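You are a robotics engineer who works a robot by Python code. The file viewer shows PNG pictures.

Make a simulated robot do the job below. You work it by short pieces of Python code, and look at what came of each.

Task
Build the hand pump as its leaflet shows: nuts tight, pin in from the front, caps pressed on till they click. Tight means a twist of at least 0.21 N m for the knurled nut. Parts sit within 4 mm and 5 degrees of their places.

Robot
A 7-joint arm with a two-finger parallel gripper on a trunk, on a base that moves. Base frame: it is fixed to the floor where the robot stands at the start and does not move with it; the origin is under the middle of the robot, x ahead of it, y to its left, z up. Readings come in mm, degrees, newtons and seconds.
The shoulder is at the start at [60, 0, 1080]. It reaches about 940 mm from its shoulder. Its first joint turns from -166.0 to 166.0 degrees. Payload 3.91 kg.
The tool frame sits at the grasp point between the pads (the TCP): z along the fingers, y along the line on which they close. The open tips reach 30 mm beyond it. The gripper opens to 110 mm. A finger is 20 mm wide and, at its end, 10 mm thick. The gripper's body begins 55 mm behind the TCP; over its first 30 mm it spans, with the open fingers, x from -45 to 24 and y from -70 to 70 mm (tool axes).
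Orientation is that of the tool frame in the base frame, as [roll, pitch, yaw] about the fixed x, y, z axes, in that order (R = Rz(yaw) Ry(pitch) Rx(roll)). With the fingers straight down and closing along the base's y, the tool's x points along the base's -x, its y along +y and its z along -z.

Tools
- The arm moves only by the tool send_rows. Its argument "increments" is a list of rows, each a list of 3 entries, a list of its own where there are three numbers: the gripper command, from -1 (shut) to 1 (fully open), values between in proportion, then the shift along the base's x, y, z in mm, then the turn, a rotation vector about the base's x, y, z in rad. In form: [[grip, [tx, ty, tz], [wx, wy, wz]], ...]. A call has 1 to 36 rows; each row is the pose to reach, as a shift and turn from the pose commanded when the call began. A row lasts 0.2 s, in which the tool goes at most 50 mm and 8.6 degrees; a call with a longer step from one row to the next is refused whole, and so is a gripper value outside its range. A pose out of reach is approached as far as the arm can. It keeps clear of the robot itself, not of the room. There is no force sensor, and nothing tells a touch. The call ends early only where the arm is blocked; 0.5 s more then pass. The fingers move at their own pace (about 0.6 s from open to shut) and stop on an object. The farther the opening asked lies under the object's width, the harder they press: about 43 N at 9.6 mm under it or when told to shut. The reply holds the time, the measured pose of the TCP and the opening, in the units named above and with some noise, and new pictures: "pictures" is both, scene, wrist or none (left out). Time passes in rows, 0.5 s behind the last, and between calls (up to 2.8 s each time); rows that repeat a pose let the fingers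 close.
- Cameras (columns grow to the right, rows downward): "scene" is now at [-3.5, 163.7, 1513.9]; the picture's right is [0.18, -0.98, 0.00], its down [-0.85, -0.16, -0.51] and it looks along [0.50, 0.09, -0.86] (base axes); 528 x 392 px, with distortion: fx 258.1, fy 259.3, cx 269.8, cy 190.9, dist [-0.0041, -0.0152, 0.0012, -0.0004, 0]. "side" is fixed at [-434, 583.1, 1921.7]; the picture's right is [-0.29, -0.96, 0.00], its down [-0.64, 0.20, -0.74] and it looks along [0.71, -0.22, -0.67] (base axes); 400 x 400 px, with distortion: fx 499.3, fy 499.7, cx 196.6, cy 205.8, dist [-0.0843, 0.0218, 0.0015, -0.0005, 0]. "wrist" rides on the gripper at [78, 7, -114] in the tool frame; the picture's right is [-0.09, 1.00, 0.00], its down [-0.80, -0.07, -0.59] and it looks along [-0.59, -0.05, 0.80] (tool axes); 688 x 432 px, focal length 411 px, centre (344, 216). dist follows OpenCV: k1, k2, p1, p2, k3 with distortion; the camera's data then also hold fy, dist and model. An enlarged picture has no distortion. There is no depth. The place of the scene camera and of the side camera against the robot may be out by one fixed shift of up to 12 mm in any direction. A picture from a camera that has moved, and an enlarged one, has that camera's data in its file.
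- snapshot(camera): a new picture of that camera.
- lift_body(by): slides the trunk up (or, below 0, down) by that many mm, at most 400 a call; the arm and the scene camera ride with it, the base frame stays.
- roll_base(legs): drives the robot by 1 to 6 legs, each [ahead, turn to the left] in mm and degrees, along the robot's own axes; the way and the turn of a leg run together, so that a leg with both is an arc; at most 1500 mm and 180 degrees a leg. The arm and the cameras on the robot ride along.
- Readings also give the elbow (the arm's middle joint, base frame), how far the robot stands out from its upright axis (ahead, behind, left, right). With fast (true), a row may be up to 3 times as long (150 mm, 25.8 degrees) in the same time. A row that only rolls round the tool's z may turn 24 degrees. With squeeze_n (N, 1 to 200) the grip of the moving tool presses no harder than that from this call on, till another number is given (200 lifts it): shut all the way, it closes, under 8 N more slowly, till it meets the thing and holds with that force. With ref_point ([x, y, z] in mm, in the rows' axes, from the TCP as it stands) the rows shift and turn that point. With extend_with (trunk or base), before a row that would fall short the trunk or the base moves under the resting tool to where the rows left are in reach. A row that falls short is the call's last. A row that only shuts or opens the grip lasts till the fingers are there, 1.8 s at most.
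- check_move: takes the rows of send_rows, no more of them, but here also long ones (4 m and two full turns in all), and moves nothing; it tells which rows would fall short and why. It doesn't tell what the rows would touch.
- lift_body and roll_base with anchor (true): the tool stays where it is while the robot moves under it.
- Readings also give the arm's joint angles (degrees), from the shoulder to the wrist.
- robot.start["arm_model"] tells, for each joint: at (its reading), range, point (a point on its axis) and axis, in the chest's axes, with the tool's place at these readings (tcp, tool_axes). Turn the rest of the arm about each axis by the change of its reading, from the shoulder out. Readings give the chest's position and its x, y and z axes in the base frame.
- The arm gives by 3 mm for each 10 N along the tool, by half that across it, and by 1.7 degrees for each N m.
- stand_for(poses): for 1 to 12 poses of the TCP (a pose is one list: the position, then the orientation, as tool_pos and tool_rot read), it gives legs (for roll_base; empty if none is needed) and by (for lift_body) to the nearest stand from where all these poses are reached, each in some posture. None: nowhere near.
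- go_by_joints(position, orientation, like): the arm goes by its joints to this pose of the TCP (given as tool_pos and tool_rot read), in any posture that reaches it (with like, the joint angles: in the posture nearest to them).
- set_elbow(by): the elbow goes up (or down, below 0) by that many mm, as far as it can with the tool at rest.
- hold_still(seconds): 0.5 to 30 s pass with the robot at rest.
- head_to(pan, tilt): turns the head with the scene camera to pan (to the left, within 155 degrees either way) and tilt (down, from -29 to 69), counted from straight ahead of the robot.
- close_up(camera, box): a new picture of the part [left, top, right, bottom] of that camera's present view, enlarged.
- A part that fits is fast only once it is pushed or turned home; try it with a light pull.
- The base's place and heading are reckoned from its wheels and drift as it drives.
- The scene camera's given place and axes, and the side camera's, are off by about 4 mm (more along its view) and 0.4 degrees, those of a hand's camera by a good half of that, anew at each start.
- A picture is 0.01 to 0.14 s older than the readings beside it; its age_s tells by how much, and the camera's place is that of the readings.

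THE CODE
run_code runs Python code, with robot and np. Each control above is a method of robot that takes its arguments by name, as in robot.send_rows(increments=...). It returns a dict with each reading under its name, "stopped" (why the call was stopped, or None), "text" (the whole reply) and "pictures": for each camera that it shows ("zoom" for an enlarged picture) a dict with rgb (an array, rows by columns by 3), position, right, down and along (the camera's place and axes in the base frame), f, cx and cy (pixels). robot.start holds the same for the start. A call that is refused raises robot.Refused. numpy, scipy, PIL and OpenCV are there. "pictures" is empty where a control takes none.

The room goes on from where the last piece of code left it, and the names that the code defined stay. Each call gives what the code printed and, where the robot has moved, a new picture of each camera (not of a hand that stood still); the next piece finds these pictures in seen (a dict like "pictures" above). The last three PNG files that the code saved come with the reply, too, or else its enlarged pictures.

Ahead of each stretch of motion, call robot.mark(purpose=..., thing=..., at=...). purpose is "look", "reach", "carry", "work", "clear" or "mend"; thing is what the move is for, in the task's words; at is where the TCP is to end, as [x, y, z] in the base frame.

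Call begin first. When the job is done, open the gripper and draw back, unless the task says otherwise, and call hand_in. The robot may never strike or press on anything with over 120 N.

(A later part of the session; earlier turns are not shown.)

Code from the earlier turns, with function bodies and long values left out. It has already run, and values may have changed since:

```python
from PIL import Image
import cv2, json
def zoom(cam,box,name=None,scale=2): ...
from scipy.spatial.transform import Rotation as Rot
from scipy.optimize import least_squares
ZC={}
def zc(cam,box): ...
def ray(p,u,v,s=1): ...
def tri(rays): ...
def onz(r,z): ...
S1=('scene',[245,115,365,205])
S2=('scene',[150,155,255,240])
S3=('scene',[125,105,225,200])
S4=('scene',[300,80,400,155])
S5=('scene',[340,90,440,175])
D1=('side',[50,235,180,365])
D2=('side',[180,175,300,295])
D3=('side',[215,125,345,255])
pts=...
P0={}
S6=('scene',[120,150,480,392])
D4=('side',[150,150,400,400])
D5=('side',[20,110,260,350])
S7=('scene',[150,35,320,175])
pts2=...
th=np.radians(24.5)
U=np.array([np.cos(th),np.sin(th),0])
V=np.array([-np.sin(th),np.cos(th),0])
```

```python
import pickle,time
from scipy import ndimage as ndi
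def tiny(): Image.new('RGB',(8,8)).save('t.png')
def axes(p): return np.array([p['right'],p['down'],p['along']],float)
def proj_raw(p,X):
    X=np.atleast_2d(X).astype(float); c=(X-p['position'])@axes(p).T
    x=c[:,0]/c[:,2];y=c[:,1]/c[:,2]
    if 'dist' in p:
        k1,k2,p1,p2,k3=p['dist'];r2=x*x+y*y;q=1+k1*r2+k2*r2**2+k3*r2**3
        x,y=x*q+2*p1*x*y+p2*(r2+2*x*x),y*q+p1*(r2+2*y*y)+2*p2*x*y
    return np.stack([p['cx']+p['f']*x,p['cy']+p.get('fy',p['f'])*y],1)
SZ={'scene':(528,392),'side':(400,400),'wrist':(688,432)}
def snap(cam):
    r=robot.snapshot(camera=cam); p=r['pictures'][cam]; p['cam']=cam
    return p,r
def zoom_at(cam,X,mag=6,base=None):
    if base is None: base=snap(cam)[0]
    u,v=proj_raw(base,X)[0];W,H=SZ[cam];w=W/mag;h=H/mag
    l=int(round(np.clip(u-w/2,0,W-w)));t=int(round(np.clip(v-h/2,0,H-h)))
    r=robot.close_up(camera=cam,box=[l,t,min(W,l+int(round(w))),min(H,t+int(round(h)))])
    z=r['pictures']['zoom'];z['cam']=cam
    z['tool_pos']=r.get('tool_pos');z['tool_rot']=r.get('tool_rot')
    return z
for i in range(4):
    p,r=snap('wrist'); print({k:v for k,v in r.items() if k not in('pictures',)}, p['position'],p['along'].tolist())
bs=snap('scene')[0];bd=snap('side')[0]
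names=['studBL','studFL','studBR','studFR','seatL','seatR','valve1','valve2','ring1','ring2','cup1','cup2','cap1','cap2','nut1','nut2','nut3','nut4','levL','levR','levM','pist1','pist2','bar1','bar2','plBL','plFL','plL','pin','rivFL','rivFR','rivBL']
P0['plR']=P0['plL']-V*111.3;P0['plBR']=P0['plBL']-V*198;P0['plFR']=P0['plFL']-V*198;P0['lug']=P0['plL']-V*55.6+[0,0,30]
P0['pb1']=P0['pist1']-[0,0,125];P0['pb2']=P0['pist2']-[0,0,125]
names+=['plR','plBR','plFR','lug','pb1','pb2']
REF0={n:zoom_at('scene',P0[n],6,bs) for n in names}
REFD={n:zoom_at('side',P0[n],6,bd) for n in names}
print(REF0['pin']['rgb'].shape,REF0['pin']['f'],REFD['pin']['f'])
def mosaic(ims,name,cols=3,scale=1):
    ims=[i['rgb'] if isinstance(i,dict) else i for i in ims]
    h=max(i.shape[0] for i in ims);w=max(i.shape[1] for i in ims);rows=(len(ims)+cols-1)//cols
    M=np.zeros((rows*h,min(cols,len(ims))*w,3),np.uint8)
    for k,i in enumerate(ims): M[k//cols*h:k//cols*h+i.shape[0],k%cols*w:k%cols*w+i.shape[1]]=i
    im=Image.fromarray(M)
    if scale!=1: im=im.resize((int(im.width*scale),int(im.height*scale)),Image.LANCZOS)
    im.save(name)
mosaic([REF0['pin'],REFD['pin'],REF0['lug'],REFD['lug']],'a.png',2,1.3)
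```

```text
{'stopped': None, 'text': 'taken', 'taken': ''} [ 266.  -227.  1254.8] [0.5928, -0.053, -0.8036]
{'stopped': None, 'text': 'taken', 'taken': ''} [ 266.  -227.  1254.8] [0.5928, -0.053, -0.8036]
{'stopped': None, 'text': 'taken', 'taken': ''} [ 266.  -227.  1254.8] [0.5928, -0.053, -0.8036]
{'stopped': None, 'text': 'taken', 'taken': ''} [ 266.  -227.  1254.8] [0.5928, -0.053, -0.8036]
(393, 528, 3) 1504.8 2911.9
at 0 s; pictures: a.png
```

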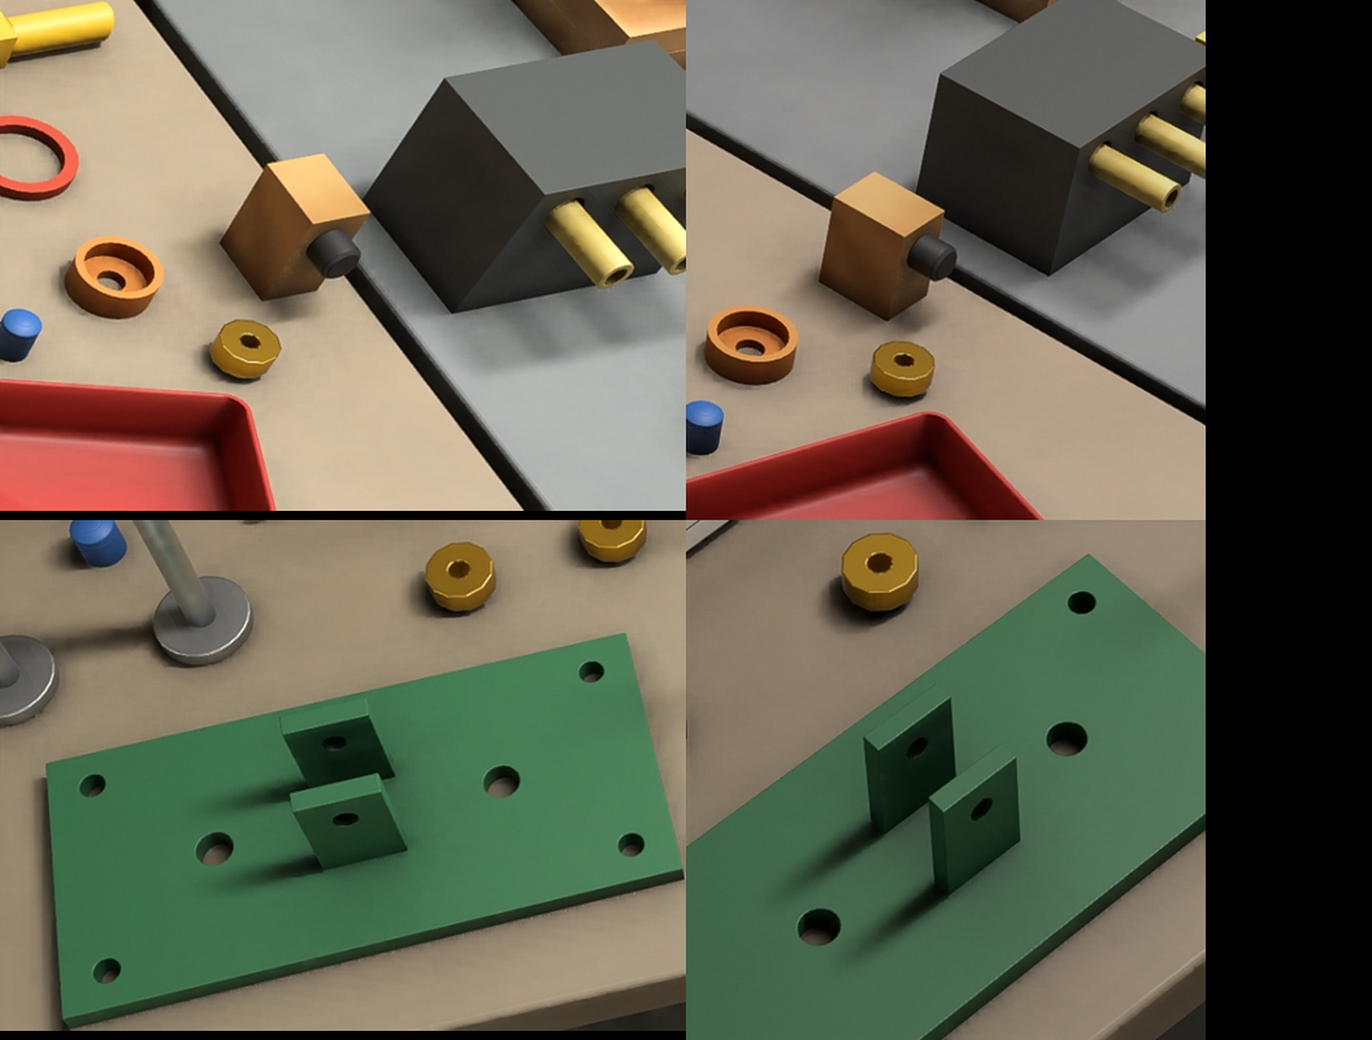

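```python
pickle.dump((REF0,REFD,P0),open('ref0.pkl','wb'))
robot.mark(purpose='reach',thing='valve',at=[571,-30,1140])
r=robot.roll_base(legs=[[165,24.7]])
print(r['text'])
```

```text
t: 1.9
tool_pos: [569.9, -36.7, 1140.6]
tool_rot: [-180.0, 0.0, -155.9]
gripper_width: 110.1
joint angles: [-4.9, -0.7, -44.0, 115.7, -0.6, 64.8, -38.7]
elbow: [249.8, 47.7, 1461.0]
trunk travel left (down, up): [-525.0, 85.0]
robot x, y, heading: [160.1, 31.9, 24.1]
stands out: [400.0, 250.0, 258.0, 303.0]
chest position: [160.5, 35.8, 1079.8]
chest axes: [[0.9128, 0.4083, -0.0004], [-0.4083, 0.9128, -0.0001], [0.0003, 0.0002, 1.0]]
head pan, tilt: [10.6, 59.3]
at 2 s; pictures: scene, wrist, side
```

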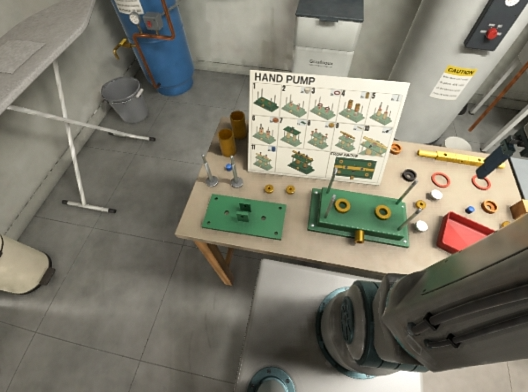

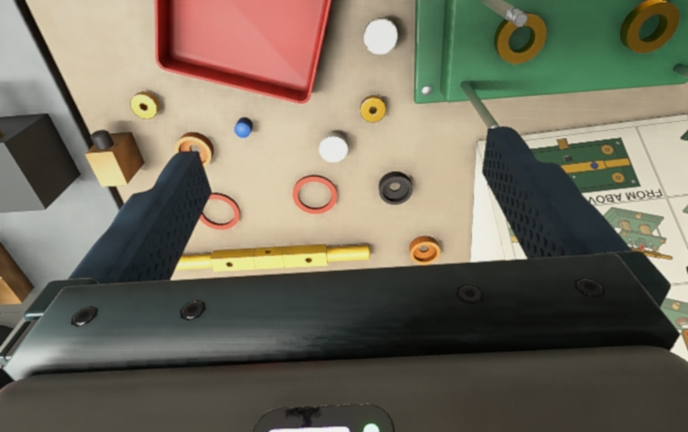

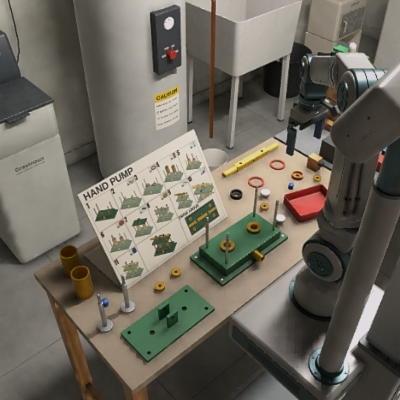

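```python
ST=r
bs=snap('scene')[0];bd=snap('side')[0];bw=snap('wrist')[0]
print({a:b for a,b in bs.items() if a!='rgb'});print({a:b for a,b in bd.items() if a!='rgb'});print({a:b for a,b in bw.items() if a!='rgb'})
REF1={n:zoom_at('scene',P0[n],6,bs) for n in names}
wn=['studBR','seatL','seatR','valve1','valve2','ring1','ring2','cup1','cup2','cap2','nut3','nut4','levL','levR','levM','pin','black']
REFW={n:zoom_at('wrist',P0[n],6,bw) for n in wn}
REF0['black']=REF0['ring1']
for D in (REF1,REFW):
    for z in D.values(): z['tool_pos']=r['tool_pos'];z['tool_rot']=r['tool_rot']
zoom('side',[265,35,385,155],'a.png')
mosaic([REFW[n] for n in ['valve1','seatR','studBR','nut3','pin','levM']],'b.png',2)
```

```text
{'position': array([  91.4,  182.9, 1513.9]), 'right': array([ 0.57, -0.82,  0.  ]), 'down': array([-0.71, -0.49, -0.51]), 'along': array([ 0.42,  0.29, -0.86]), 'f': 258.1, 'cx': 269.8, 'cy': 190.9, 'fy': 259.3, 'dist': array([-0.  , -0.02,  0.  , -0.  ,  0.  ]), 'model': 'radial', 'age_s': 0.031, 'cam': 'scene'}
{'position': array([-434. ,  583.1, 1921.7]), 'right': array([-0.29, -0.96,  0.  ]), 'down': array([-0.64,  0.2 , -0.74]), 'along': array([ 0.71, -0.22, -0.67]), 'f': 499.3, 'cx': 196.6, 'cy': 205.8, 'fy': 499.7, 'dist': array([-0.08,  0.02,  0.  , -0.  ,  0.  ]), 'model': 'radial', 'age_s': 0.034, 'cam': 'side'}
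{'position': array([ 497. ,  -62.9, 1255.2]), 'right': array([-0.33,  0.95, -0.  ]), 'down': array([0.76, 0.26, 0.6 ]), 'along': array([ 0.56,  0.19, -0.8 ]), 'f': 411.2, 'cx': 344.0, 'cy': 216.0, 'age_s': 0.042, 'cam': 'wrist'}
at 2 s; pictures: a.png, b.png
```

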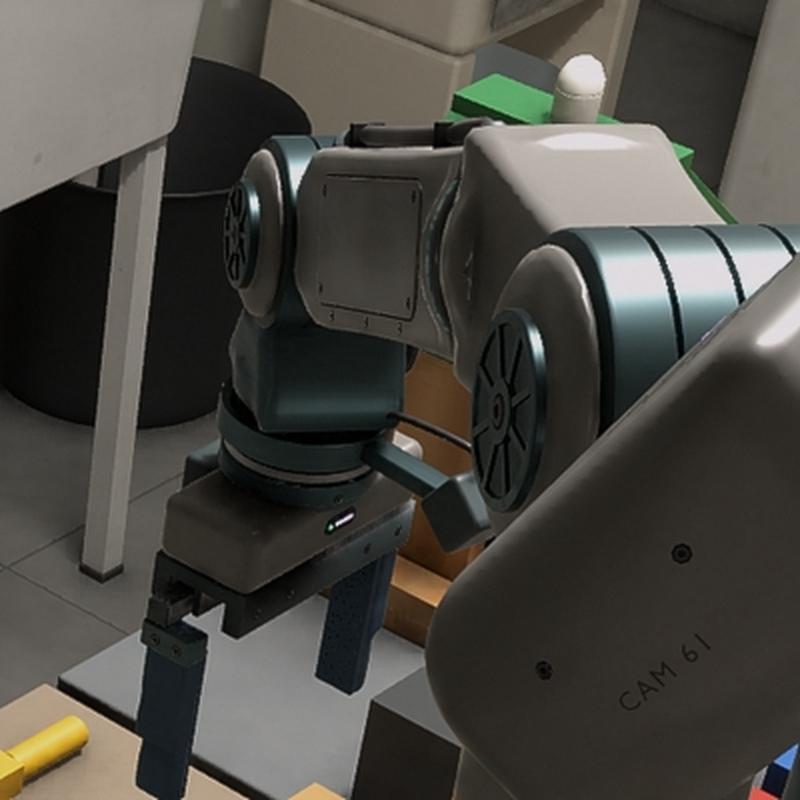

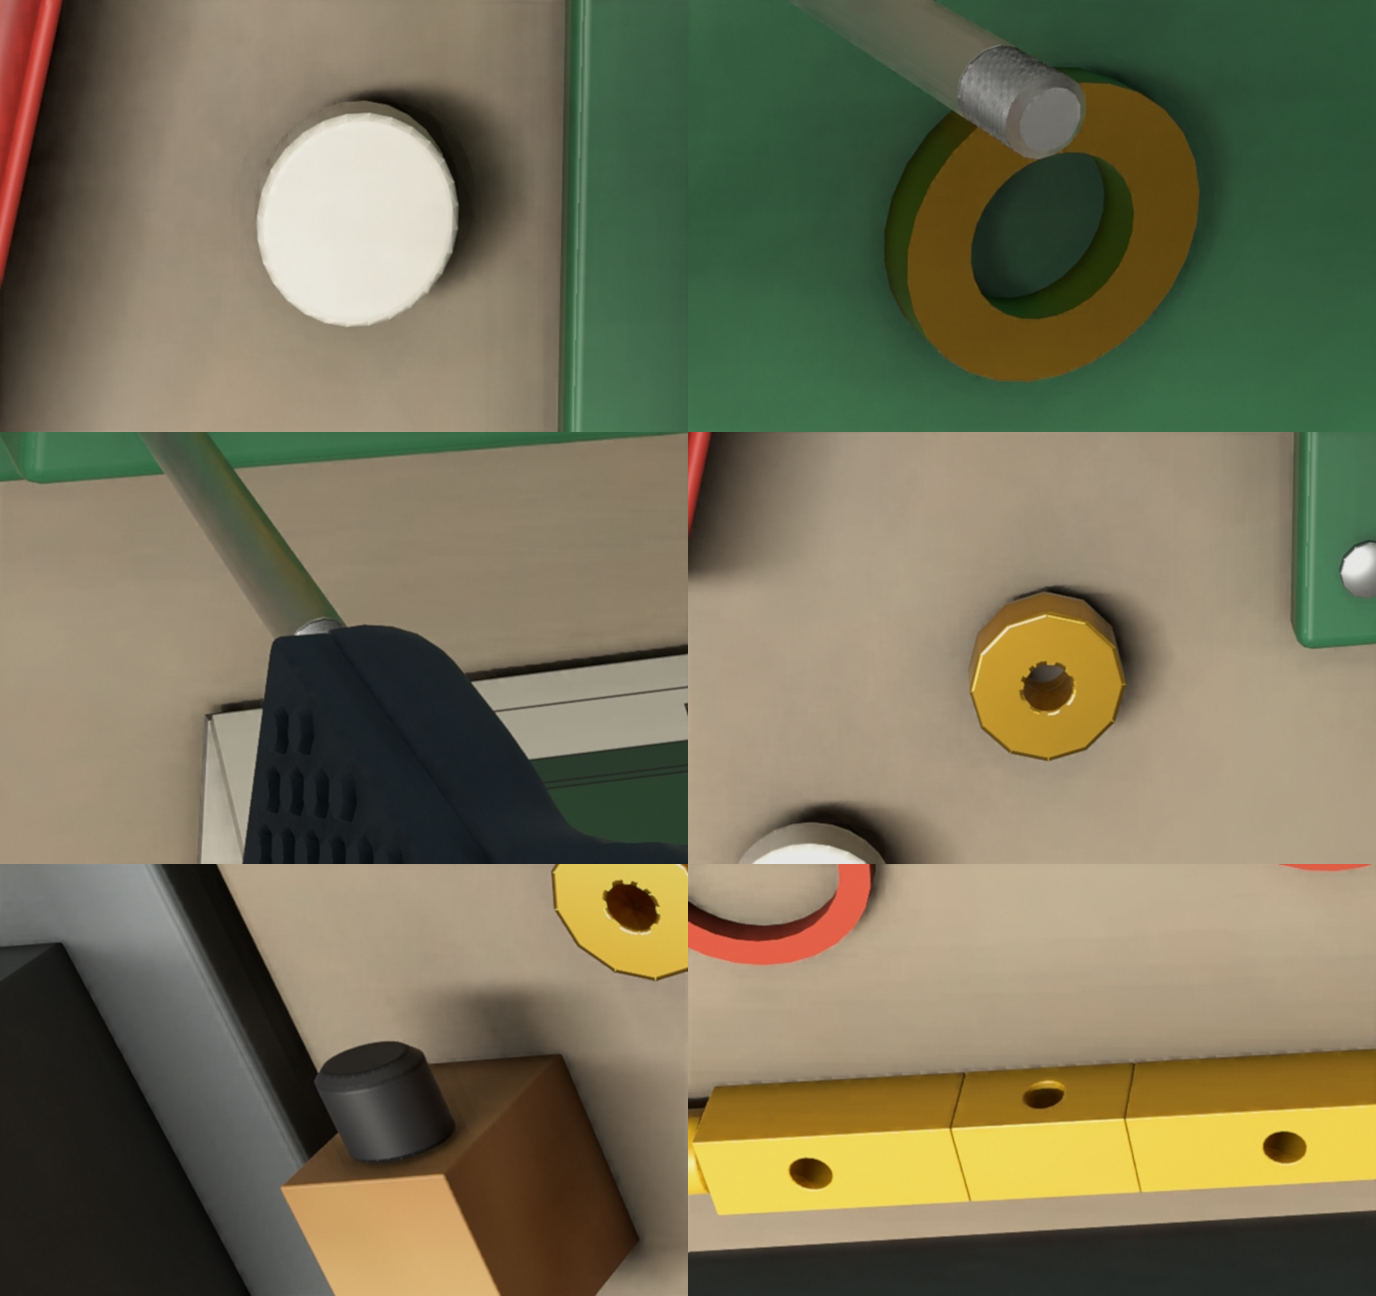

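```python
CAL={}   # per camera/group corrections (6-vector in camera axes)
def ortho(R):
    u,s,vt=np.linalg.svd(R);return u@vt
def pose(p,cal=None):
    cal=CAL if cal is None else cal
    R=ortho(axes(p));o=np.array(p['position'],float)
    for key in (p.get('grp'),p['cam']):
        if key in cal:
            d=cal[key];o=o+R.T@d[:3];R=Rot.from_rotvec(d[3:]).as_matrix()@R
    return o,R
def pcoff(p): return 0.0
def proj(p,X,cal=None):
    o,R=pose(p,cal);q=dict(p);q['position']=o;q['right'],q['down'],q['along']=R
    return proj_raw(q,X)-pcoff(p)
def rays(p,uv,cal=None):
    o,R=pose(p,cal);uv=np.atleast_2d(uv).astype(float)+pcoff(p)
    d=np.c_[(uv[:,0]-p['cx'])/p['f'],(uv[:,1]-p['cy'])/p.get('fy',p['f']),np.ones(len(uv))]@R
    return o,d/np.linalg.norm(d,axis=1)[:,None]
def bp(p,uv,z,cal=None):
    o,d=rays(p,uv,cal);return o+d*((z-o[2])/d[:,2])[:,None]
def basis(n):
    n=np.array(n,float);n/=np.linalg.norm(n)
    a=np.cross([0,1,0],n) if abs(n[2])>0.7 else np.cross([0,0,1],n)
    a/=np.linalg.norm(a);return a,np.cross(n,a)
def circ(C,r,ang,n=(0,0,1)):
    a,b=basis(n);return np.array(C)+r*(np.cos(ang)[:,None]*a+np.sin(ang)[:,None]*b)
def grads(p,sig=1.0):
    k='_g%.1f'%sig
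    if k not in p:
        im=np.sqrt(p['rgb'].astype(np.float32))*16
        p[k]=(ndi.gaussian_filter(im,(sig,sig,0),order=(0,1,0)),ndi.gaussian_filter(im,(sig,sig,0),order=(1,0,0)))
    return p[k]
def gsamp(p,uv,nr,sig=1.0):
    gx,gy=grads(p,sig);sh=uv.shape[:-1]
    u=uv[...,0].reshape(-1);v=uv[...,1].reshape(-1);nr=np.broadcast_to(nr,uv.shape).reshape(-1,2)
    g=np.zeros(len(u))
    for c in range(3):
        g+=(ndi.map_coordinates(gx[...,c],[v,u],order=1)*nr[:,0]+ndi.map_coordinates(gy[...,c],[v,u],order=1)*nr[:,1])**2
    return np.sqrt(g).reshape(sh)
def find_circle(p,C,r,search=10,n=(0,0,1),ang=None,rs=(1,),cap=12,w=2.0,sig=1.0,N=72):
    if ang is None: ang=np.linspace(0,2*np.pi,N,endpoint=False)
    best=None
    st=1.0 if search<=14 else 2.0
    g=np.arange(-search,search+.1,st);off=np.stack(np.meshgrid(g,g),-1).reshape(-1,2)
    for s in rs:
        uv=proj(p,circ(C,r*s,ang,n));t=proj(p,circ(C,r*s,ang+1e-3,n))-uv
        nr=np.c_[t[:,1],-t[:,0]];nr/=np.linalg.norm(nr,axis=1)[:,None]
        G=gsamp(p,uv[None]+off[:,None],nr[None],max(sig,st*0.8))
        sc=(G/(G+cap)).mean(1);i=sc.argmax()
        if best is None or sc[i]>best[0]: best=(sc[i],s,off[i],uv+off[i],nr)
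    sc,s,o,uv,nr=best
    ts=np.arange(-w,w+.01,0.25)
    for it in range(2):
        G=gsamp(p,uv[:,None]+nr[:,None]*ts[None,:,None],nr[:,None],sig)
        j=G.argmax(1);gm=G.max(1);ok=(j>0)&(j<len(ts)-1)&(gm>2.0)
        W=np.clip(G-0.8*gm[:,None],0,None);tt=(W*ts).sum(1)/(W.sum(1)+1e-9)
        E=uv+nr*tt[:,None]
        if it==0 and ok.sum()>8:
            A=np.c_[nr,np.ones(len(nr))]
            sol=least_squares(lambda x:(A[ok]@x-tt[ok]),np.zeros(3),loss='soft_l1',f_scale=0.3).x
            uv=uv+nr*(A@sol)[:,None]
    return dict(E=E[ok],score=sc,s=s,off=o,frac=ok.mean())
def circ_on_z(p,E,z,r=None):
    X=bp(p,E,z)[:,:2];c=X.mean(0);r0=np.linalg.norm(X-c,axis=1).mean()
    if r is None:
        s=least_squares(lambda x:np.linalg.norm(X-x[:2],axis=1)-x[2],[*c,r0],loss='cauchy',f_scale=0.15);return s.x
    s=least_squares(lambda x:np.linalg.norm(X-x[:2],axis=1)-r,c,loss='cauchy',f_scale=0.15);return np.r_[s.x,r]
def crop(p,uv,half,out=200,marks=(),lines=()):
    u,v=uv;s=out/(2*half)
    M=np.array([[s,0,-(u-half)*s],[0,s,-(v-half)*s]])
    im=cv2.warpAffine(p['rgb'],M,(out,out),flags=cv2.INTER_CUBIC)
    for E,col in marks:
        for e in np.atleast_2d(E):
            q=M@[e[0],e[1],1];cv2.circle(im,(int(round(q[0]*16)),int(round(q[1]*16))),12,col,-1,cv2.LINE_AA,4)
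    return im
for z in REF0.values(): z['grp']='scene0'
for z in REF1.values(): z['grp']='scene1'
for z in REFW.values(): z['grp']='w0'
# rough radii
feat={'seatL':[('seat',10,19)],'seatR':[('seat',10,19)],'ring1':[('ring',20,26)],'ring2':[('ring',20,26)],
'cup1':[('cup',15.5,19)],'cup2':[('cup',15.5,19)],'bar1':[('bar',20,24)],'bar2':[('bar',20,24)]}
ims=[]
for n,f in feat.items():
    for D in (REF0,REF1,REFD,REFW):
        if n not in D: ims.append(np.zeros((200,200,3),np.uint8));continue
        p=D[n];ty,ri,ro=f[0];mk=[]
        out=[]
        for rr in (ri,ro):
            o=find_circle(p,P0[n],rr,search=40,rs=np.linspace(0.9,1.1,9))
            c=circ_on_z(p,o['E'],P0[n][2]) if len(o['E'])>5 else 0
            out.append((np.round(c,1),round(o['score'],2)));mk.append((o['E'],(0,255,255)))
        print(n,p.get('grp'),out)
        ims.append(crop(p,proj(p,P0[n])[0],ro*1.8*p['f']/np.linalg.norm(P0[n]-p['position']),200,mk))
mosaic(ims,'a.png',8)
```

```text
seatL scene0 [(array([479.3, 208.5,  11.4]), np.float64(0.69)), (array([479.3, 208.5,  20.6]), np.float64(0.63))]
seatL scene1 [(array([483.7, 206. ,  11.4]), np.float64(0.69)), (array([483.7, 206. ,  20.7]), np.float64(0.64))]
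seatL None [(array([480.9, 208.6,  11.4]), np.float64(0.55)), (array([480.8, 208.6,  20.6]), np.float64(0.58))]
seatL w0 [(array([478.6, 200.5,   8.9]), np.float64(0.16)), (array([486. , 207.5,  19.3]), np.float64(0.18))]
seatR scene0 [(array([525.8, 107.5,  11.4]), np.float64(0.7)), (array([525.8, 107.5,  20.7]), np.float64(0.65))]
seatR scene1 [(array([529.5, 104.2,  11.4]), np.float64(0.69)), (array([529.5, 104.2,  20.7]), np.float64(0.65))]
seatR None [(array([527.5, 107.4,  11.4]), np.float64(0.74)), (array([527.5, 107.4,  20.7]), np.float64(0.65))]
seatR w0 [(array([531. , 111.6,   9.1]), np.float64(0.3)), (array([530.8, 107.6,  18.6]), np.float64(0.24))]
ring1 scene0 [(array([779.4,  -7.3,  21.3]), np.float64(0.65)), (array([779.4,  -7.3,  28.2]), np.float64(0.64))]
ring1 scene1 [(array([783. , -13.5,  21.4]), np.float64(0.66)), (array([782.9, -13.5,  28.3]), np.float64(0.64))]
ring1 None [(array([781.8,  -7.8,  21.4]), np.float64(0.64)), (array([781.8,  -7.8,  28.2]), np.float64(0.61))]
ring1 w0 [(array([785.5,  -3.3,  21.6]), np.float64(0.59)), (array([785.5,  -3.3,  28.4]), np.float64(0.56))]
ring2 scene0 [(array([ 851.4, -120.4,   21.5]), np.float64(0.65)), (array([ 841.2, -116.6,   24.7]), np.float64(0.64))]
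ring2 scene1 [(array([ 854. , -127.9,   21.6]), np.float64(0.54)), (array([ 854. , -127.9,   28.5]), np.float64(0.56))]
ring2 None [(array([ 854.1, -121.5,   21.4]), np.float64(0.65)), (array([ 844.3, -116.2,   24.8]), np.float64(0.64))]
ring2 w0 [(array([ 855.3, -117. ,   21.7]), np.float64(0.51)), (array([ 855.3, -117. ,   28.6]), np.float64(0.47))]
cup1 scene0 [(array([812.5, 163.3,  16.4]), np.float64(0.69)), (array([812.5, 163.3,  16.4]), np.float64(0.63))]
cup1 scene1 [(array([817.9, 157.3,  16.4]), np.float64(0.64)), (array([817.8, 157.4,  16.5]), np.float64(0.56))]
cup1 None [(array([799.6, 160.6,  15.3]), np.float64(0.33)), (array([793.5, 166.6,  20.8]), np.float64(0.34))]
cup1 w0 [(array([821.9, 168.4,  16.7]), np.float64(0.57)), (array([821.9, 168.4,  20.9]), np.float64(0.56))]
cup2 scene0 [(array([ 771.3, -161.8,   16.6]), np.float64(0.66)), (array([ 769.4, -160.5,   18.7]), np.float64(0.68))]
cup2 scene1 [(array([ 772.8, -168.5,   16.7]), np.float64(0.65)), (array([ 759.5, -161.7,   20.7]), np.float64(0.64))]
cup2 None [(array([ 773.7, -163. ,   16.5]), np.float64(0.68)), (array([ 771.5, -162.1,   18.6]), np.float64(0.68))]
cup2 w0 [(array([ 772.4, -157.1,   16.8]), np.float64(0.36)), (array([ 772.3, -157.1,   21.1]), np.float64(0.44))]
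bar1 scene0 [(array([473.9, 627.6,  21.4]), np.float64(0.49)), (array([473.8, 627.6,  21.4]), np.float64(0.49))]
bar1 scene1 [(array([481.9, 625.2,  21.4]), np.float64(0.47)), (array([481.8, 627.1,  23.1]), np.float64(0.48))]
bar1 None [(array([475.2, 627.8,  21.4]), np.float64(0.67)), (array([475.2, 627.8,  21.4]), np.float64(0.66))]
bar2 scene0 [(array([558. , 647. ,  21.3]), np.float64(0.57)), (array([558.6, 648.8,  23. ]), np.float64(0.57))]
bar2 scene1 [(array([566.7, 644.4,  21.4]), np.float64(0.53)), (array([567.1, 646.1,  23. ]), np.float64(0.56))]
bar2 None [(array([559.4, 648.7,  21.4]), np.float64(0.6)), (array([559.4, 648.7,  21.4]), np.float64(0.6))]
at 2 s; pictures: a.png
```

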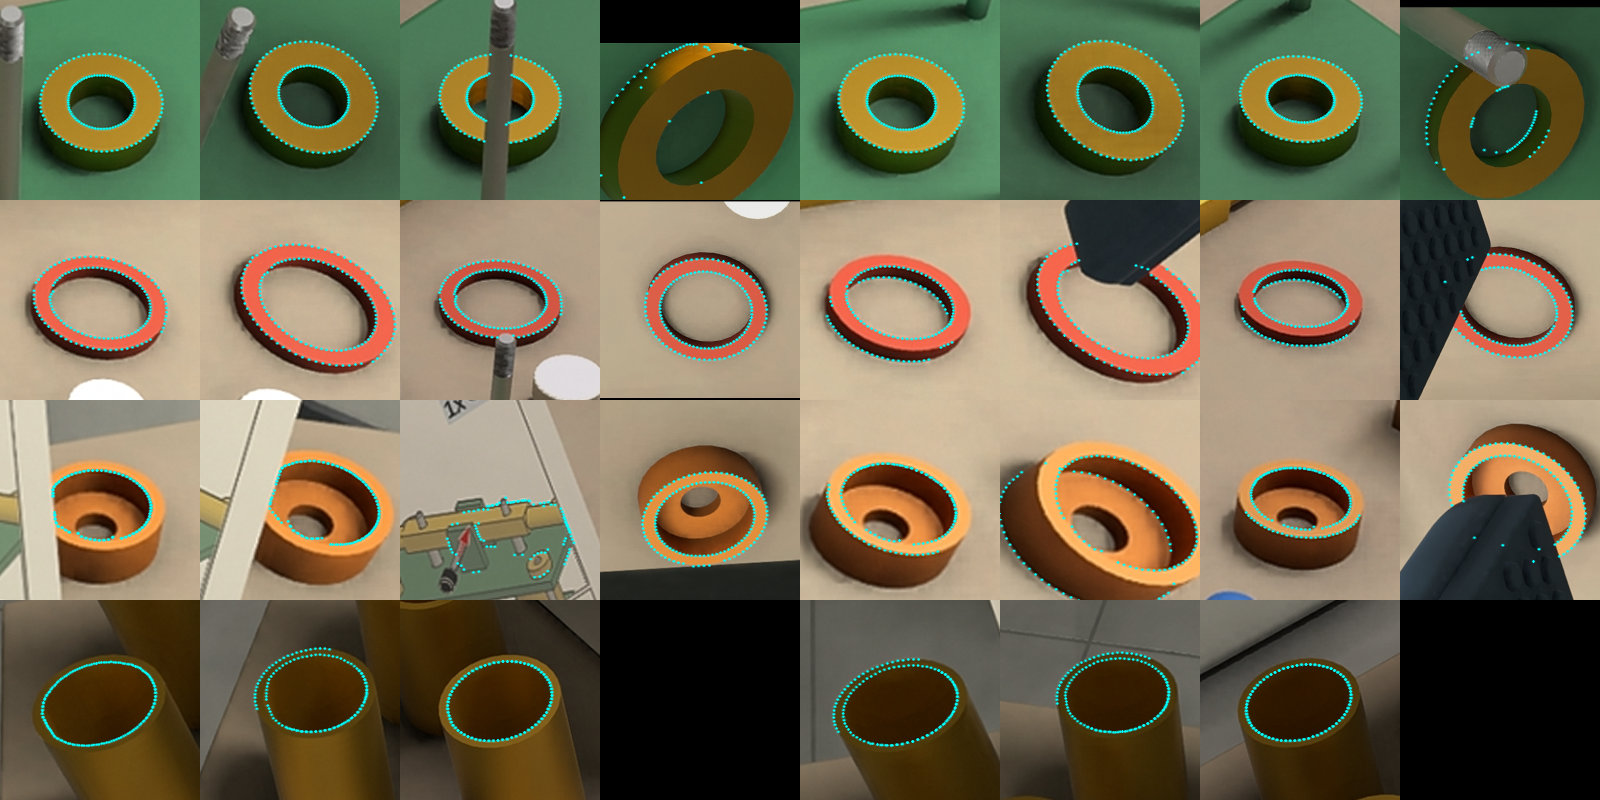

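```python
LM={}  # name -> dict(X,type)
TYP={'seat':[11.4,20.7],'ring':[21.4,28.3],'cup':[16.5,20.8],'bar':[21.4],'plh':[5.0],'plH':[7.0],'levh':[4.8],'nut':[4.3],'stud':[2.9],'valve':[15.5]}
for n,t in dict(seatL='seat',seatR='seat',ring1='ring',ring2='ring',cup1='cup',cup2='cup',bar1='bar',bar2='bar',plBL='plh',plFL='plh',plBR='plh',plFR='plh',plL='plH',plR='plH',levL='levh',levR='levh',nut1='nut',nut2='nut',nut3='nut',nut4='nut',studBL='stud',studFL='stud',studBR='stud',studFR='stud',valve1='valve',valve2='valve').items():
    LM[n]=dict(X=P0[n].copy(),type=t)
OBS=[]
def measure(p,n,search=6,X=None,radii=None,rs=(1,),**kw):
    X=LM[n]['X'] if X is None else X
    radii=TYP[LM[n]['type']] if radii is None else radii
    o=find_circle(p,X,radii[0],search=search,rs=rs,**kw)
    if len(o['E'])<12: return None
    c=circ_on_z(p,o['E'],X[2]);Es=[o['E']];cs=[c]
    for rr in radii[1:]:
        o2=find_circle(p,np.r_[c[:2],X[2]],rr*c[2]/radii[0],search=0,**kw)
        if len(o2['E'])>12: Es.append(o2['E']);cs.append(circ_on_z(p,o2['E'],X[2]))
    cc=np.mean([k[:2] for k in cs],0)
    C=np.r_[cc,X[2]];o_,R_=pose(p)
    return dict(p=p,n=n,uv=proj(p,C)[0],C=C,r=[k[2] for k in cs],rr=cs[-1][2]/(o_[2]-X[2]),E=np.vstack(Es),score=o['score'],frac=o['frac'])
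def ba(OBS,LM,priors,free=None,verbose=True,sigpx=0.35,fixLM=()):
    keys=list(priors);ln=sorted({o['n'] for o in OBS}-set(fixLM));types=sorted({LM[n]['type'] for n in ln})
    def unpack(x):
        cal=dict(CAL)
        for i,k in enumerate(keys): cal[k]=x[6*i:6*i+6]*[1,1,1,1e-3,1e-3,1e-3]
        j=6*len(keys);zt=dict(zip(types,x[j:j+len(types)]));j+=len(types)
        X={n:np.r_[x[j+2*i:j+2*i+2],zt[LM[n]['type']]] for i,n in enumerate(ln)}
        for n in fixLM: X[n]=LM[n]['X']
        return cal,X
    Rs=[ortho(axes(o['p'])) for o in OBS]
    def f(x):
        cal,X=unpack(x);res=[]
        RM={k:Rot.from_rotvec(v[3:]).as_matrix() for k,v in cal.items()}
        for o,R in zip(OBS,Rs):
            p=o['p'];c=p['position']
            for key in (p.get('grp'),p['cam']):
                if key in cal: c=c+R.T@cal[key][:3];R=RM[key]@R
            q=R@(X[o['n']]-c)
            e=np.array([p['cx']+p['f']*q[0]/q[2],p['cy']+p['f']*q[1]/q[2]])-o['uv']
            res.append(e/np.hypot(sigpx,o.get('sig',0.06)*p['f']/q[2]))
        pr=[x[6*i:6*i+6]/np.r_[[priors[k][0]]*3,[np.radians(priors[k][1])*1e3]*3] for i,k in enumerate(keys)]
        return np.concatenate(res+pr)
    x0=np.concatenate([CAL.get(k,np.zeros(6))*[1,1,1,1e3,1e3,1e3] for k in keys]+[[np.mean([LM[n]['X'][2] for n in ln if LM[n]['type']==t]) for t in types]]+[LM[n]['X'][:2] for n in ln])
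    s=least_squares(f,x0,loss='soft_l1',f_scale=2.0,x_scale='jac')
    cal,X=unpack(s.x);CAL.update(cal)
    for n in ln: LM[n]['X']=X[n]
    rr=s.fun[:2*len(OBS)].reshape(-1,2)
    for o,e in zip(OBS,rr): o['res']=e
    if verbose:
        print('rms',np.sqrt((rr**2).mean()))
        for k in keys: print(k,CAL[k][:3],np.degrees(CAL[k][3:]))
        for o in OBS:
            if np.linalg.norm(o['res'])>3: print('  big',o['n'],o['p'].get('grp',o['p']['cam']),o['res'])
    return s
for n in ['seatL','seatR','ring1','ring2','cup1','cup2','bar1','bar2']:
    for D in (REF0,REF1,REFD,REFW):
        if n not in D or (n=='cup1' and D is REFD) or (n[:4]=='seat' and D is REFW): continue
        o=measure(D[n],n,40); OBS.append(o)
PRI={'scene':(6,0.4),'scene0':(5,0.7),'scene1':(0.5,0.03),'side':(10,0.8),'wrist':(2.0,0.25),'w0':(0.3,0.03)}
s=ba(OBS,LM,PRI)
for n in ['seatL','seatR','ring1','ring2','cup1','cup2','bar1','bar2']: print(n,LM[n]['X'])
tiny()
```

```text
rms 0.20239963782664205
scene [-1.21 -1.67  1.43] [-0.25  0.23  0.04]
scene0 [-3.02 -1.13  1.11] [-0.03 -0.29 -0.46]
scene1 [ 0.02 -0.   -0.  ] [-0.  0.  0.]
side [-10.46  -4.63  -0.49] [ 0.02 -0.24 -0.41]
wrist [-0.34 -0.64 -0.33] [-0.07 -0.    0.22]
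w0 [-0.01 -0.01 -0.01] [-0. -0.  0.]
seatL [485.52 212.45 872.68]
seatR [530.74 111.07 872.68]
ring1 [781.52  -4.68 822.06]
ring2 [ 848.58 -116.57  822.06]
cup1 [816.65 165.1  830.24]
cup2 [ 765.95 -155.83  830.24]
bar1 [483.54 632.32 901.87]
bar2 [569.68 652.76 901.87]
at 2 s; pictures: t.png
```

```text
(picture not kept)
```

```python
# re-initialise other landmarks from the hand-picked points with calibrated cameras
for k,c in ZC.items():
    c['cam']=k[0]
    if k[0]=='scene': c['grp']='scene0'
def tri_pts(v):
    rs=[]
    for c,u,w in v:
        o,d=rays(ZC[(c[0],tuple(c[1]))],[(u+.5)/2-.5,(w+.5)/2-.5]);rs.append((o,d[0]))
    return tri(rs)
P1={}
for k,v in {**pts,**pts2}.items():
    P1[k],e=tri_pts(v)
    if k in LM and LM[k]['type'] not in('seat','ring','cup','bar'): LM[k]['X']=P1[k].copy()
def onz_pt(c,u,w,z): return bp(ZC[(c[0],tuple(c[1]))],[(u+.5)/2-.5,(w+.5)/2-.5],z)[0]
zp=P1['plL'][2]
LM['plR']['X']=onz_pt(S2,694,427,zp);LM['plBR']['X']=onz_pt(S2,801,296,zp);LM['plFR']['X']=onz_pt(S2,848,502,zp)
LM['nut3']['X']=onz_pt(S4,468,639,P1['nut1'][2])
for k in P1: print(k,P1[k],round(P1[k]@U,1),round(P1[k]@V,1))
REFW['studFR']=REFW['seatR']
ims=[];new=[]
for n in ['seatL','seatR','plBL','plFL','plBR','plFR','plL','plR','levL','levR','nut1','nut2','nut3','nut4','studBL','studFL','studBR','studFR','valve1','valve2']:
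    for D in (REF0,REF1,REFD,REFW):
        if n not in D or (n[:4]=='seat' and D is not REFW) or (n=='studBR' and D is REFW): continue
        p=D[n];o=measure(p,n,8 if D is not REFW else 14,rs=np.linspace(.88,1.12,7) if n[:4]!='seat' else (1,),w=1.5,sig=0.8)
        if o is None: print('none',n);continue
        new.append(o)
        im=crop(p,o['uv'],max(TYP[LM[n]['type']])*1.8*p['f']/np.linalg.norm(LM[n]['X']-p['position']),150,[(o['E'][::2],(255,0,255))])
        cv2.putText(im,'%d %s %.2f'%(len(new)-1,n,o['r'][0]),(2,12),0,0.4,(255,255,255),1);ims.append(im)
mosaic(ims,'a.png',10)
```

```text
studBL [504.84 268.73 978.83] 570.8 35.2
studFL [431.23 235.66 979.35] 490.1 35.6
studBR [583.86  88.21 980.25] 567.9 -161.9
studFR [511.32  55.18 979.81] 488.2 -161.8
seatL [485.29 212.67 872.68] 529.8 -7.7
seatR [530.74 111.39 872.6 ] 529.1 -118.7
rivFL [404.19 257.23 829.37] 474.5 66.5
rivBL [505.38 302.17 829.44] 585.2 65.4
rivFR [509.16  21.53 829.11] 472.2 -191.6
valve1 [573.75   0.93 837.51] 522.5 -237.1
valve2 [702.42  -3.76 838.03] 637.6 -294.7
ring1 [781.01  -4.42 822.55] 708.9 -327.9
ring2 [ 848.69 -116.45  821.78] 724.0 -457.9
cup2 [ 768.27 -156.98  828.36] 634.0 -461.4
cap2 [ 720.51 -107.98  830.12] 610.9 -397.0
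nut4 [ 724.7  -211.38  832.78] 571.8 -492.9
levL [876.7   16.4  836.46] 804.6 -348.6
levR [921.74 -85.31 836.33] 803.4 -459.9
levM [887.94 -38.88 827.51] 791.9 -403.6
pist1 [355.58 596.33 952.53] 570.9 395.2
pist2 [397.88 528.58 951.97] 581.3 316.0
bar1 [484.33 632.13 901.7 ] 702.9 374.4
bar2 [569.4  651.84 903.71] 788.4 357.0
nut1 [433.8  428.56 831.1 ] 572.5 210.1
nut2 [469.48 372.39 830.78] 581.6 144.2
cap1 [426.74 583.86 833.68] 630.4 354.3
plBL [313.37 541.93 826.51] 509.9 363.2
plFL [241.   507.49 825.64] 429.8 361.9
plL [295.55 485.34 826.38] 470.2 319.1
plcFL [219.97 516.45 825.54] 414.3 378.7
blockT [ 800.82 -228.73  880.39] 633.9 -540.2
blockB [ 771.6  -229.27  816.82] 607.1 -528.6
pin [ 764.52 -248.4   850.55] 592.7 -543.1
leafBL [454.44 528.97 816.37] 632.9 292.9
plat [168.25 215.14 913.15] 242.3 126.0
tabFR [ 572.1  -359.49  825.73] 371.5 -564.4
tabBL [599.87 764.66 815.44] 863.0 447.0
tabBR [1014.84 -171.01  817.66] 852.5 -576.5
leafTL [ 585.79  594.88 1083.95] 779.7 298.4
leafTR [ 779.77  220.12 1083.84] 800.8 -123.1
leafBR [650.51 150.32 814.1 ] 654.3 -133.0
at 2 s; pictures: a.png
```

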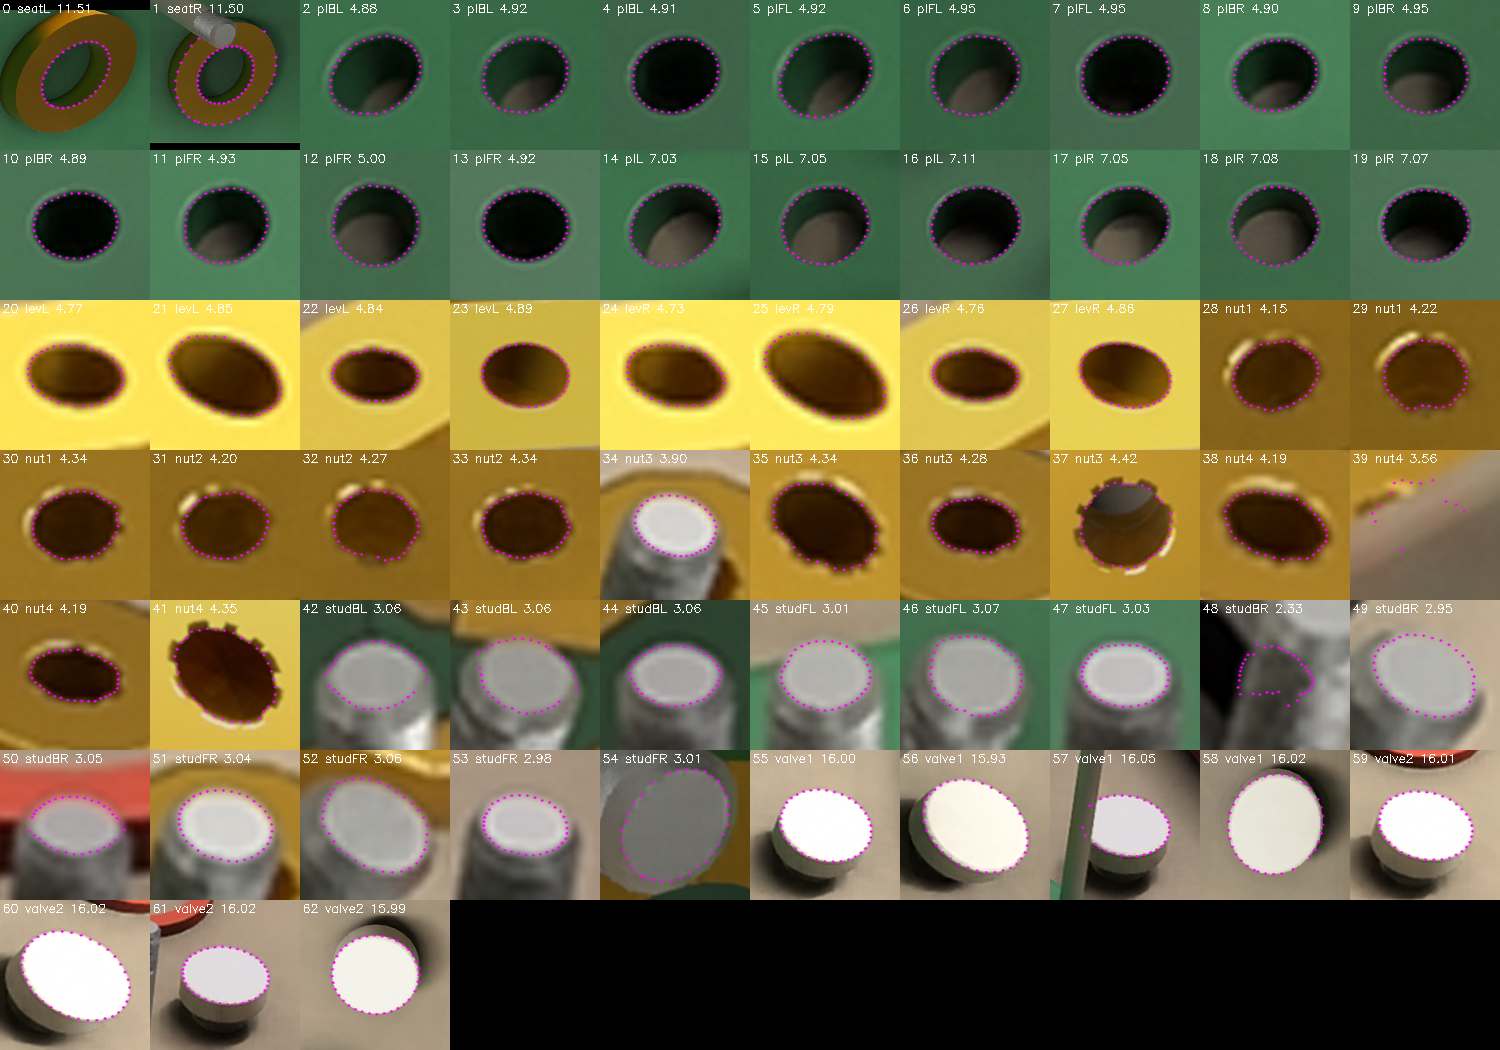

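```python
for i,o in enumerate(new):
    if i in (34,39,48): continue
    if LM[o['n']]['type'] in('valve','nut'): o['sig']=0.2
    OBS.append(o)
TYP.update(plh=[4.93],plH=[7.06],levh=[4.85],nut=[4.3],stud=[3.03],valve=[16.0],seat=[11.45,20.7])
s=ba(OBS,LM,PRI)
for n in LM: print(n,LM[n]['X'],round(LM[n]['X']@U,2),round(LM[n]['X']@V,2))
def Rrpy(rpy): return Rot.from_euler('xyz',rpy,degrees=True).as_matrix()
Rt=Rrpy(ST['tool_rot']);pt=np.array(ST['tool_pos'])
print('cam in tool',Rt.T@(bw['position']-pt),(axes(bw)@Rt).round(4).tolist())
zl=zoom_at('wrist',pt+Rt@[0,-55,22],6,bw);zr=zoom_at('wrist',pt+Rt@[0,55,22],6,bw)
ims=[]
for z,sg in((zl,-1),(zr,1)):
    z['grp']='w0'
    im=z['rgb'].copy();im=(255*(im/255.)**0.6).astype(np.uint8)
    for q in [(10,55,30),(-10,55,30),(10,65,30),(10,55,20),(-10,55,20),(0,55,30)]:
        uv=proj(z,pt+Rt@(np.array(q)*[1,sg,1]))[0];cv2.circle(im,(int(uv[0]),int(uv[1])),3,(255,0,0),-1)
    ims.append(im)
mosaic(ims,'a.png',2)
```

```text
rms 0.26920685678006673
scene [-2.16 -2.27  1.93] [-0.23  0.18  0.02]
scene0 [-3.05 -1.46  0.85] [-0.   -0.28 -0.45]
scene1 [ 0.01 -0.    0.  ] [-0.  0.  0.]
side [-10.98  -6.19  -0.12] [ 0.08 -0.26 -0.38]
wrist [-0.43 -0.73 -0.38] [-0.05 -0.04  0.24]
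w0 [-0.01 -0.02 -0.01] [-0. -0.  0.]
seatL [484.92 212.89 873.79] 529.54 -7.37
seatR [530.02 111.66 873.79] 528.6 -118.18
ring1 [781.49  -4.4  822.06] 709.3 -328.09
ring2 [ 848.58 -116.28  822.06] 723.96 -457.71
cup1 [816.51 165.4  830.3 ] 811.58 -188.1
cup2 [ 765.94 -155.55  830.3 ] 632.47 -459.17
bar1 [483.61 632.39 902.01] 702.31 374.9
bar2 [569.64 652.78 902.01] 789.06 357.78
plBL [313.53 541.96 826.33] 510.05 363.15
plFL [240.7  507.38 826.33] 429.43 361.88
plBR [398.2  363.67 826.33] 513.16 165.79
plFR [325.23 329.07 826.33] 432.41 164.57
plL [295.64 485.59 826.32] 470.39 319.27
plR [343.13 385.44 826.32] 472.07 208.44
levL [876.63  16.62 836.13] 804.59 -348.4
levR [921.12 -84.92 836.13] 802.96 -459.25
nut1 [434.43 428.77 830.42] 573.12 210.01
nut2 [469.44 372.67 830.42] 581.72 144.44
nut3 [649.01  21.75 830.42] 599.6 -249.35
nut4 [ 727.16 -212.67  830.42] 573.5 -495.07
studBL [504.09 268.84 981.06] 570.19 35.59
studFL [430.43 236.   981.06] 489.54 36.25
studBR [584.48  88.52 981.06] 568.56 -161.83
studFR [510.87  55.71 981.06] 487.97 -161.16
valve1 [575.96   0.13 836.67] 524.16 -238.73
valve2 [704.62  -4.72 836.67] 639.22 -296.5
cam in tool [  77.24    5.85 -114.6 ] [[-0.0879, 0.9961, 0.001], [-0.8006, -0.0701, -0.5951], [-0.5928, -0.0532, 0.8036]]
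at 2 s; pictures: a.png
```

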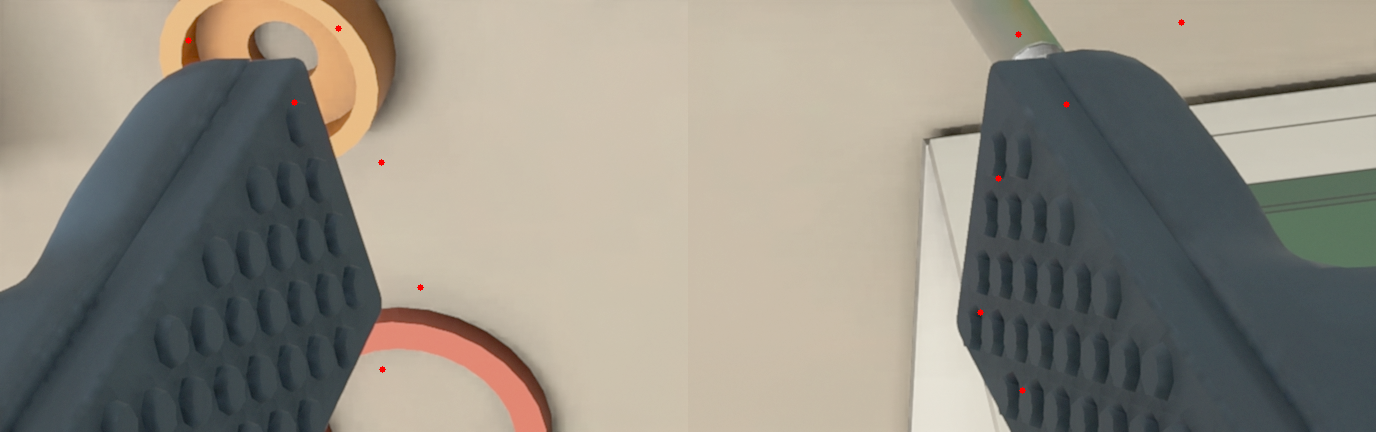

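```python
def near_arc(p,C,half=60,far=False,N=25):
    o,_=pose(p);a=np.arctan2(o[1]-C[1],o[0]-C[0])+(np.pi if far else 0)
    return a+np.radians(np.linspace(-half,half,N))
def zscan(p,C,r,zs,far=False,half=60,top=4):
    ang=near_arc(p,C,half,far);sc=[]
    for z in zs:
        c=[C[0],C[1],z];uv=proj(p,circ(c,r,ang));t=proj(p,circ(c,r,ang+1e-3))-uv
        nr=np.c_[t[:,1],-t[:,0]];nr/=np.linalg.norm(nr,axis=1)[:,None]
        sc.append(np.median(gsamp(p,uv,nr,0.8)))
    sc=np.array(sc);pk=[i for i in range(1,len(sc)-1) if sc[i]>=sc[i-1] and sc[i]>sc[i+1]]
    pk=sorted(pk,key=lambda i:-sc[i])[:top]
    return [(round(float(zs[i]),1),round(float(sc[i]),1)) for i in sorted(pk)]
for n,r_,far,lo,hi in [('ring1',21.4,True,808,826),('ring1',28.3,False,808,826),('cup2',20.8,False,808,834),('cup2',16.5,True,812,834),('seatR',20.7,False,850,878),('seatR',11.45,True,850,878),('valve2',16,False,815,840),('valve2',10.5,False,808,822),('bar1',25.4,False,808,825),('plR',7.06,True,812,830),('nut2',14,False,808,835)]:
    for D in (REF0,REF1,REFD,REFW):
        if n in D: print(n,r_,far,D[n].get('grp'),zscan(D[n],LM[n]['X'],r_,np.arange(lo,hi,0.1),far,45,3))
ims=[]
for n,h in [('valve2',35),('pb2',40),('pist2',35),('cap2',25),('nut2',25)]:
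    for D in (REF1,REFD):
        X=LM[n]['X'] if n in LM else P1[n] if n in P1 else P1['pist2']-[0,0,125]
        X=X-[0,0,8 if n!='pist2' else 15]
        p=D[n];ims.append(crop(p,proj(p,X)[0],h*p['f']/np.linalg.norm(X-p['position']),320))
mosaic(ims,'a.png',4)
```

```text
ring1 21.4 True scene0 [(816.4, 80.3), (821.8, 77.3), (822.1, 79.8)]
ring1 21.4 True scene1 [(814.0, 8.5), (816.3, 79.8), (822.0, 81.2)]
ring1 21.4 True None [(816.4, 79.5), (818.3, 9.9), (821.9, 82.1)]
ring1 21.4 True w0 [(814.7, 4.0), (816.3, 51.1), (822.0, 49.5)]
ring1 28.3 False scene0 [(816.5, 78.3), (816.7, 77.6), (822.2, 75.9)]
ring1 28.3 False scene1 [(816.6, 81.0), (816.9, 76.3), (822.3, 74.3)]
ring1 28.3 False None [(816.5, 71.4), (822.1, 71.3), (822.3, 72.0)]
ring1 28.3 False w0 [(816.7, 51.4), (818.2, 4.3), (822.3, 47.4)]
cup2 20.8 False scene0 [(813.4, 8.2), (816.6, 73.0), (830.4, 76.0)]
cup2 20.8 False scene1 [(813.8, 9.8), (816.6, 70.7), (830.5, 73.8)]
cup2 20.8 False None [(813.5, 10.9), (816.9, 73.5), (830.6, 76.8)]
cup2 20.8 False w0 [(814.4, 5.6), (816.9, 48.9), (830.6, 59.1)]
cup2 16.5 True scene0 [(821.5, 80.1), (830.0, 95.8), (833.8, 13.5)]
cup2 16.5 True scene1 [(821.3, 70.1), (823.1, 8.5), (830.2, 90.6)]
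cup2 16.5 True None [(812.6, 31.2), (821.7, 73.8), (830.2, 91.6)]
cup2 16.5 True w0 [(812.2, 1.2), (812.9, 0.9), (815.0, 0.9)]
seatR 20.7 False scene0 [(861.8, 41.2), (873.6, 73.7), (873.8, 73.7)]
seatR 20.7 False scene1 [(859.2, 9.3), (861.9, 38.4), (873.9, 68.7)]
seatR 20.7 False None [(858.4, 15.7), (861.7, 30.4), (873.8, 78.4)]
seatR 20.7 False w0 [(862.2, 24.4), (862.4, 23.7), (874.0, 20.4)]
seatR 11.45 True scene0 [(861.8, 34.9), (862.3, 34.1), (873.6, 72.1)]
seatR 11.45 True scene1 [(862.0, 38.3), (867.3, 6.7), (873.9, 72.9)]
seatR 11.45 True None [(852.0, 17.6), (861.6, 21.9), (873.7, 75.1)]
seatR 11.45 True w0 [(862.1, 24.7), (864.4, 3.4), (873.9, 24.6)]
valve2 16 False scene0 [(827.3, 40.6), (827.5, 41.7), (836.6, 65.8)]
valve2 16 False scene1 [(818.1, 20.3), (827.4, 45.1), (836.6, 62.9)]
valve2 16 False None [(816.4, 24.2), (827.2, 38.6), (836.4, 61.6)]
valve2 16 False w0 [(827.1, 46.7), (827.3, 50.7), (836.6, 42.7)]
valve2 10.5 False scene0 [(810.8, 44.6), (813.8, 17.0), (818.3, 14.7)]
valve2 10.5 False scene1 [(809.9, 28.8), (820.8, 40.2), (821.1, 42.4)]
valve2 10.5 False None [(810.0, 20.9), (811.0, 25.2), (813.5, 18.7)]
valve2 10.5 False w0 [(809.9, 9.5), (810.4, 10.0), (815.2, 37.3)]
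bar1 25.4 False scene0 [(816.7, 41.1), (818.8, 6.5), (821.1, 4.1)]
bar1 25.4 False scene1 [(816.8, 39.9), (819.5, 5.6), (819.7, 5.7)]
bar1 25.4 False None [(817.1, 43.0), (819.7, 5.4), (820.2, 5.3)]
plR 7.06 True scene0 [(813.5, 12.4), (817.4, 34.9), (826.5, 58.7)]
plR 7.06 True scene1 [(817.2, 39.0), (821.7, 6.7), (826.5, 53.3)]
plR 7.06 True None [(813.5, 19.5), (816.7, 21.0), (826.3, 80.6)]
nut2 14 False scene0 [(820.7, 32.9), (821.0, 31.5), (830.5, 50.5)]
nut2 14 False scene1 [(817.3, 24.8), (830.3, 47.2), (830.5, 46.4)]
nut2 14 False None [(820.5, 51.1), (820.8, 49.5), (830.8, 47.4)]
at 2 s; pictures: a.png
```

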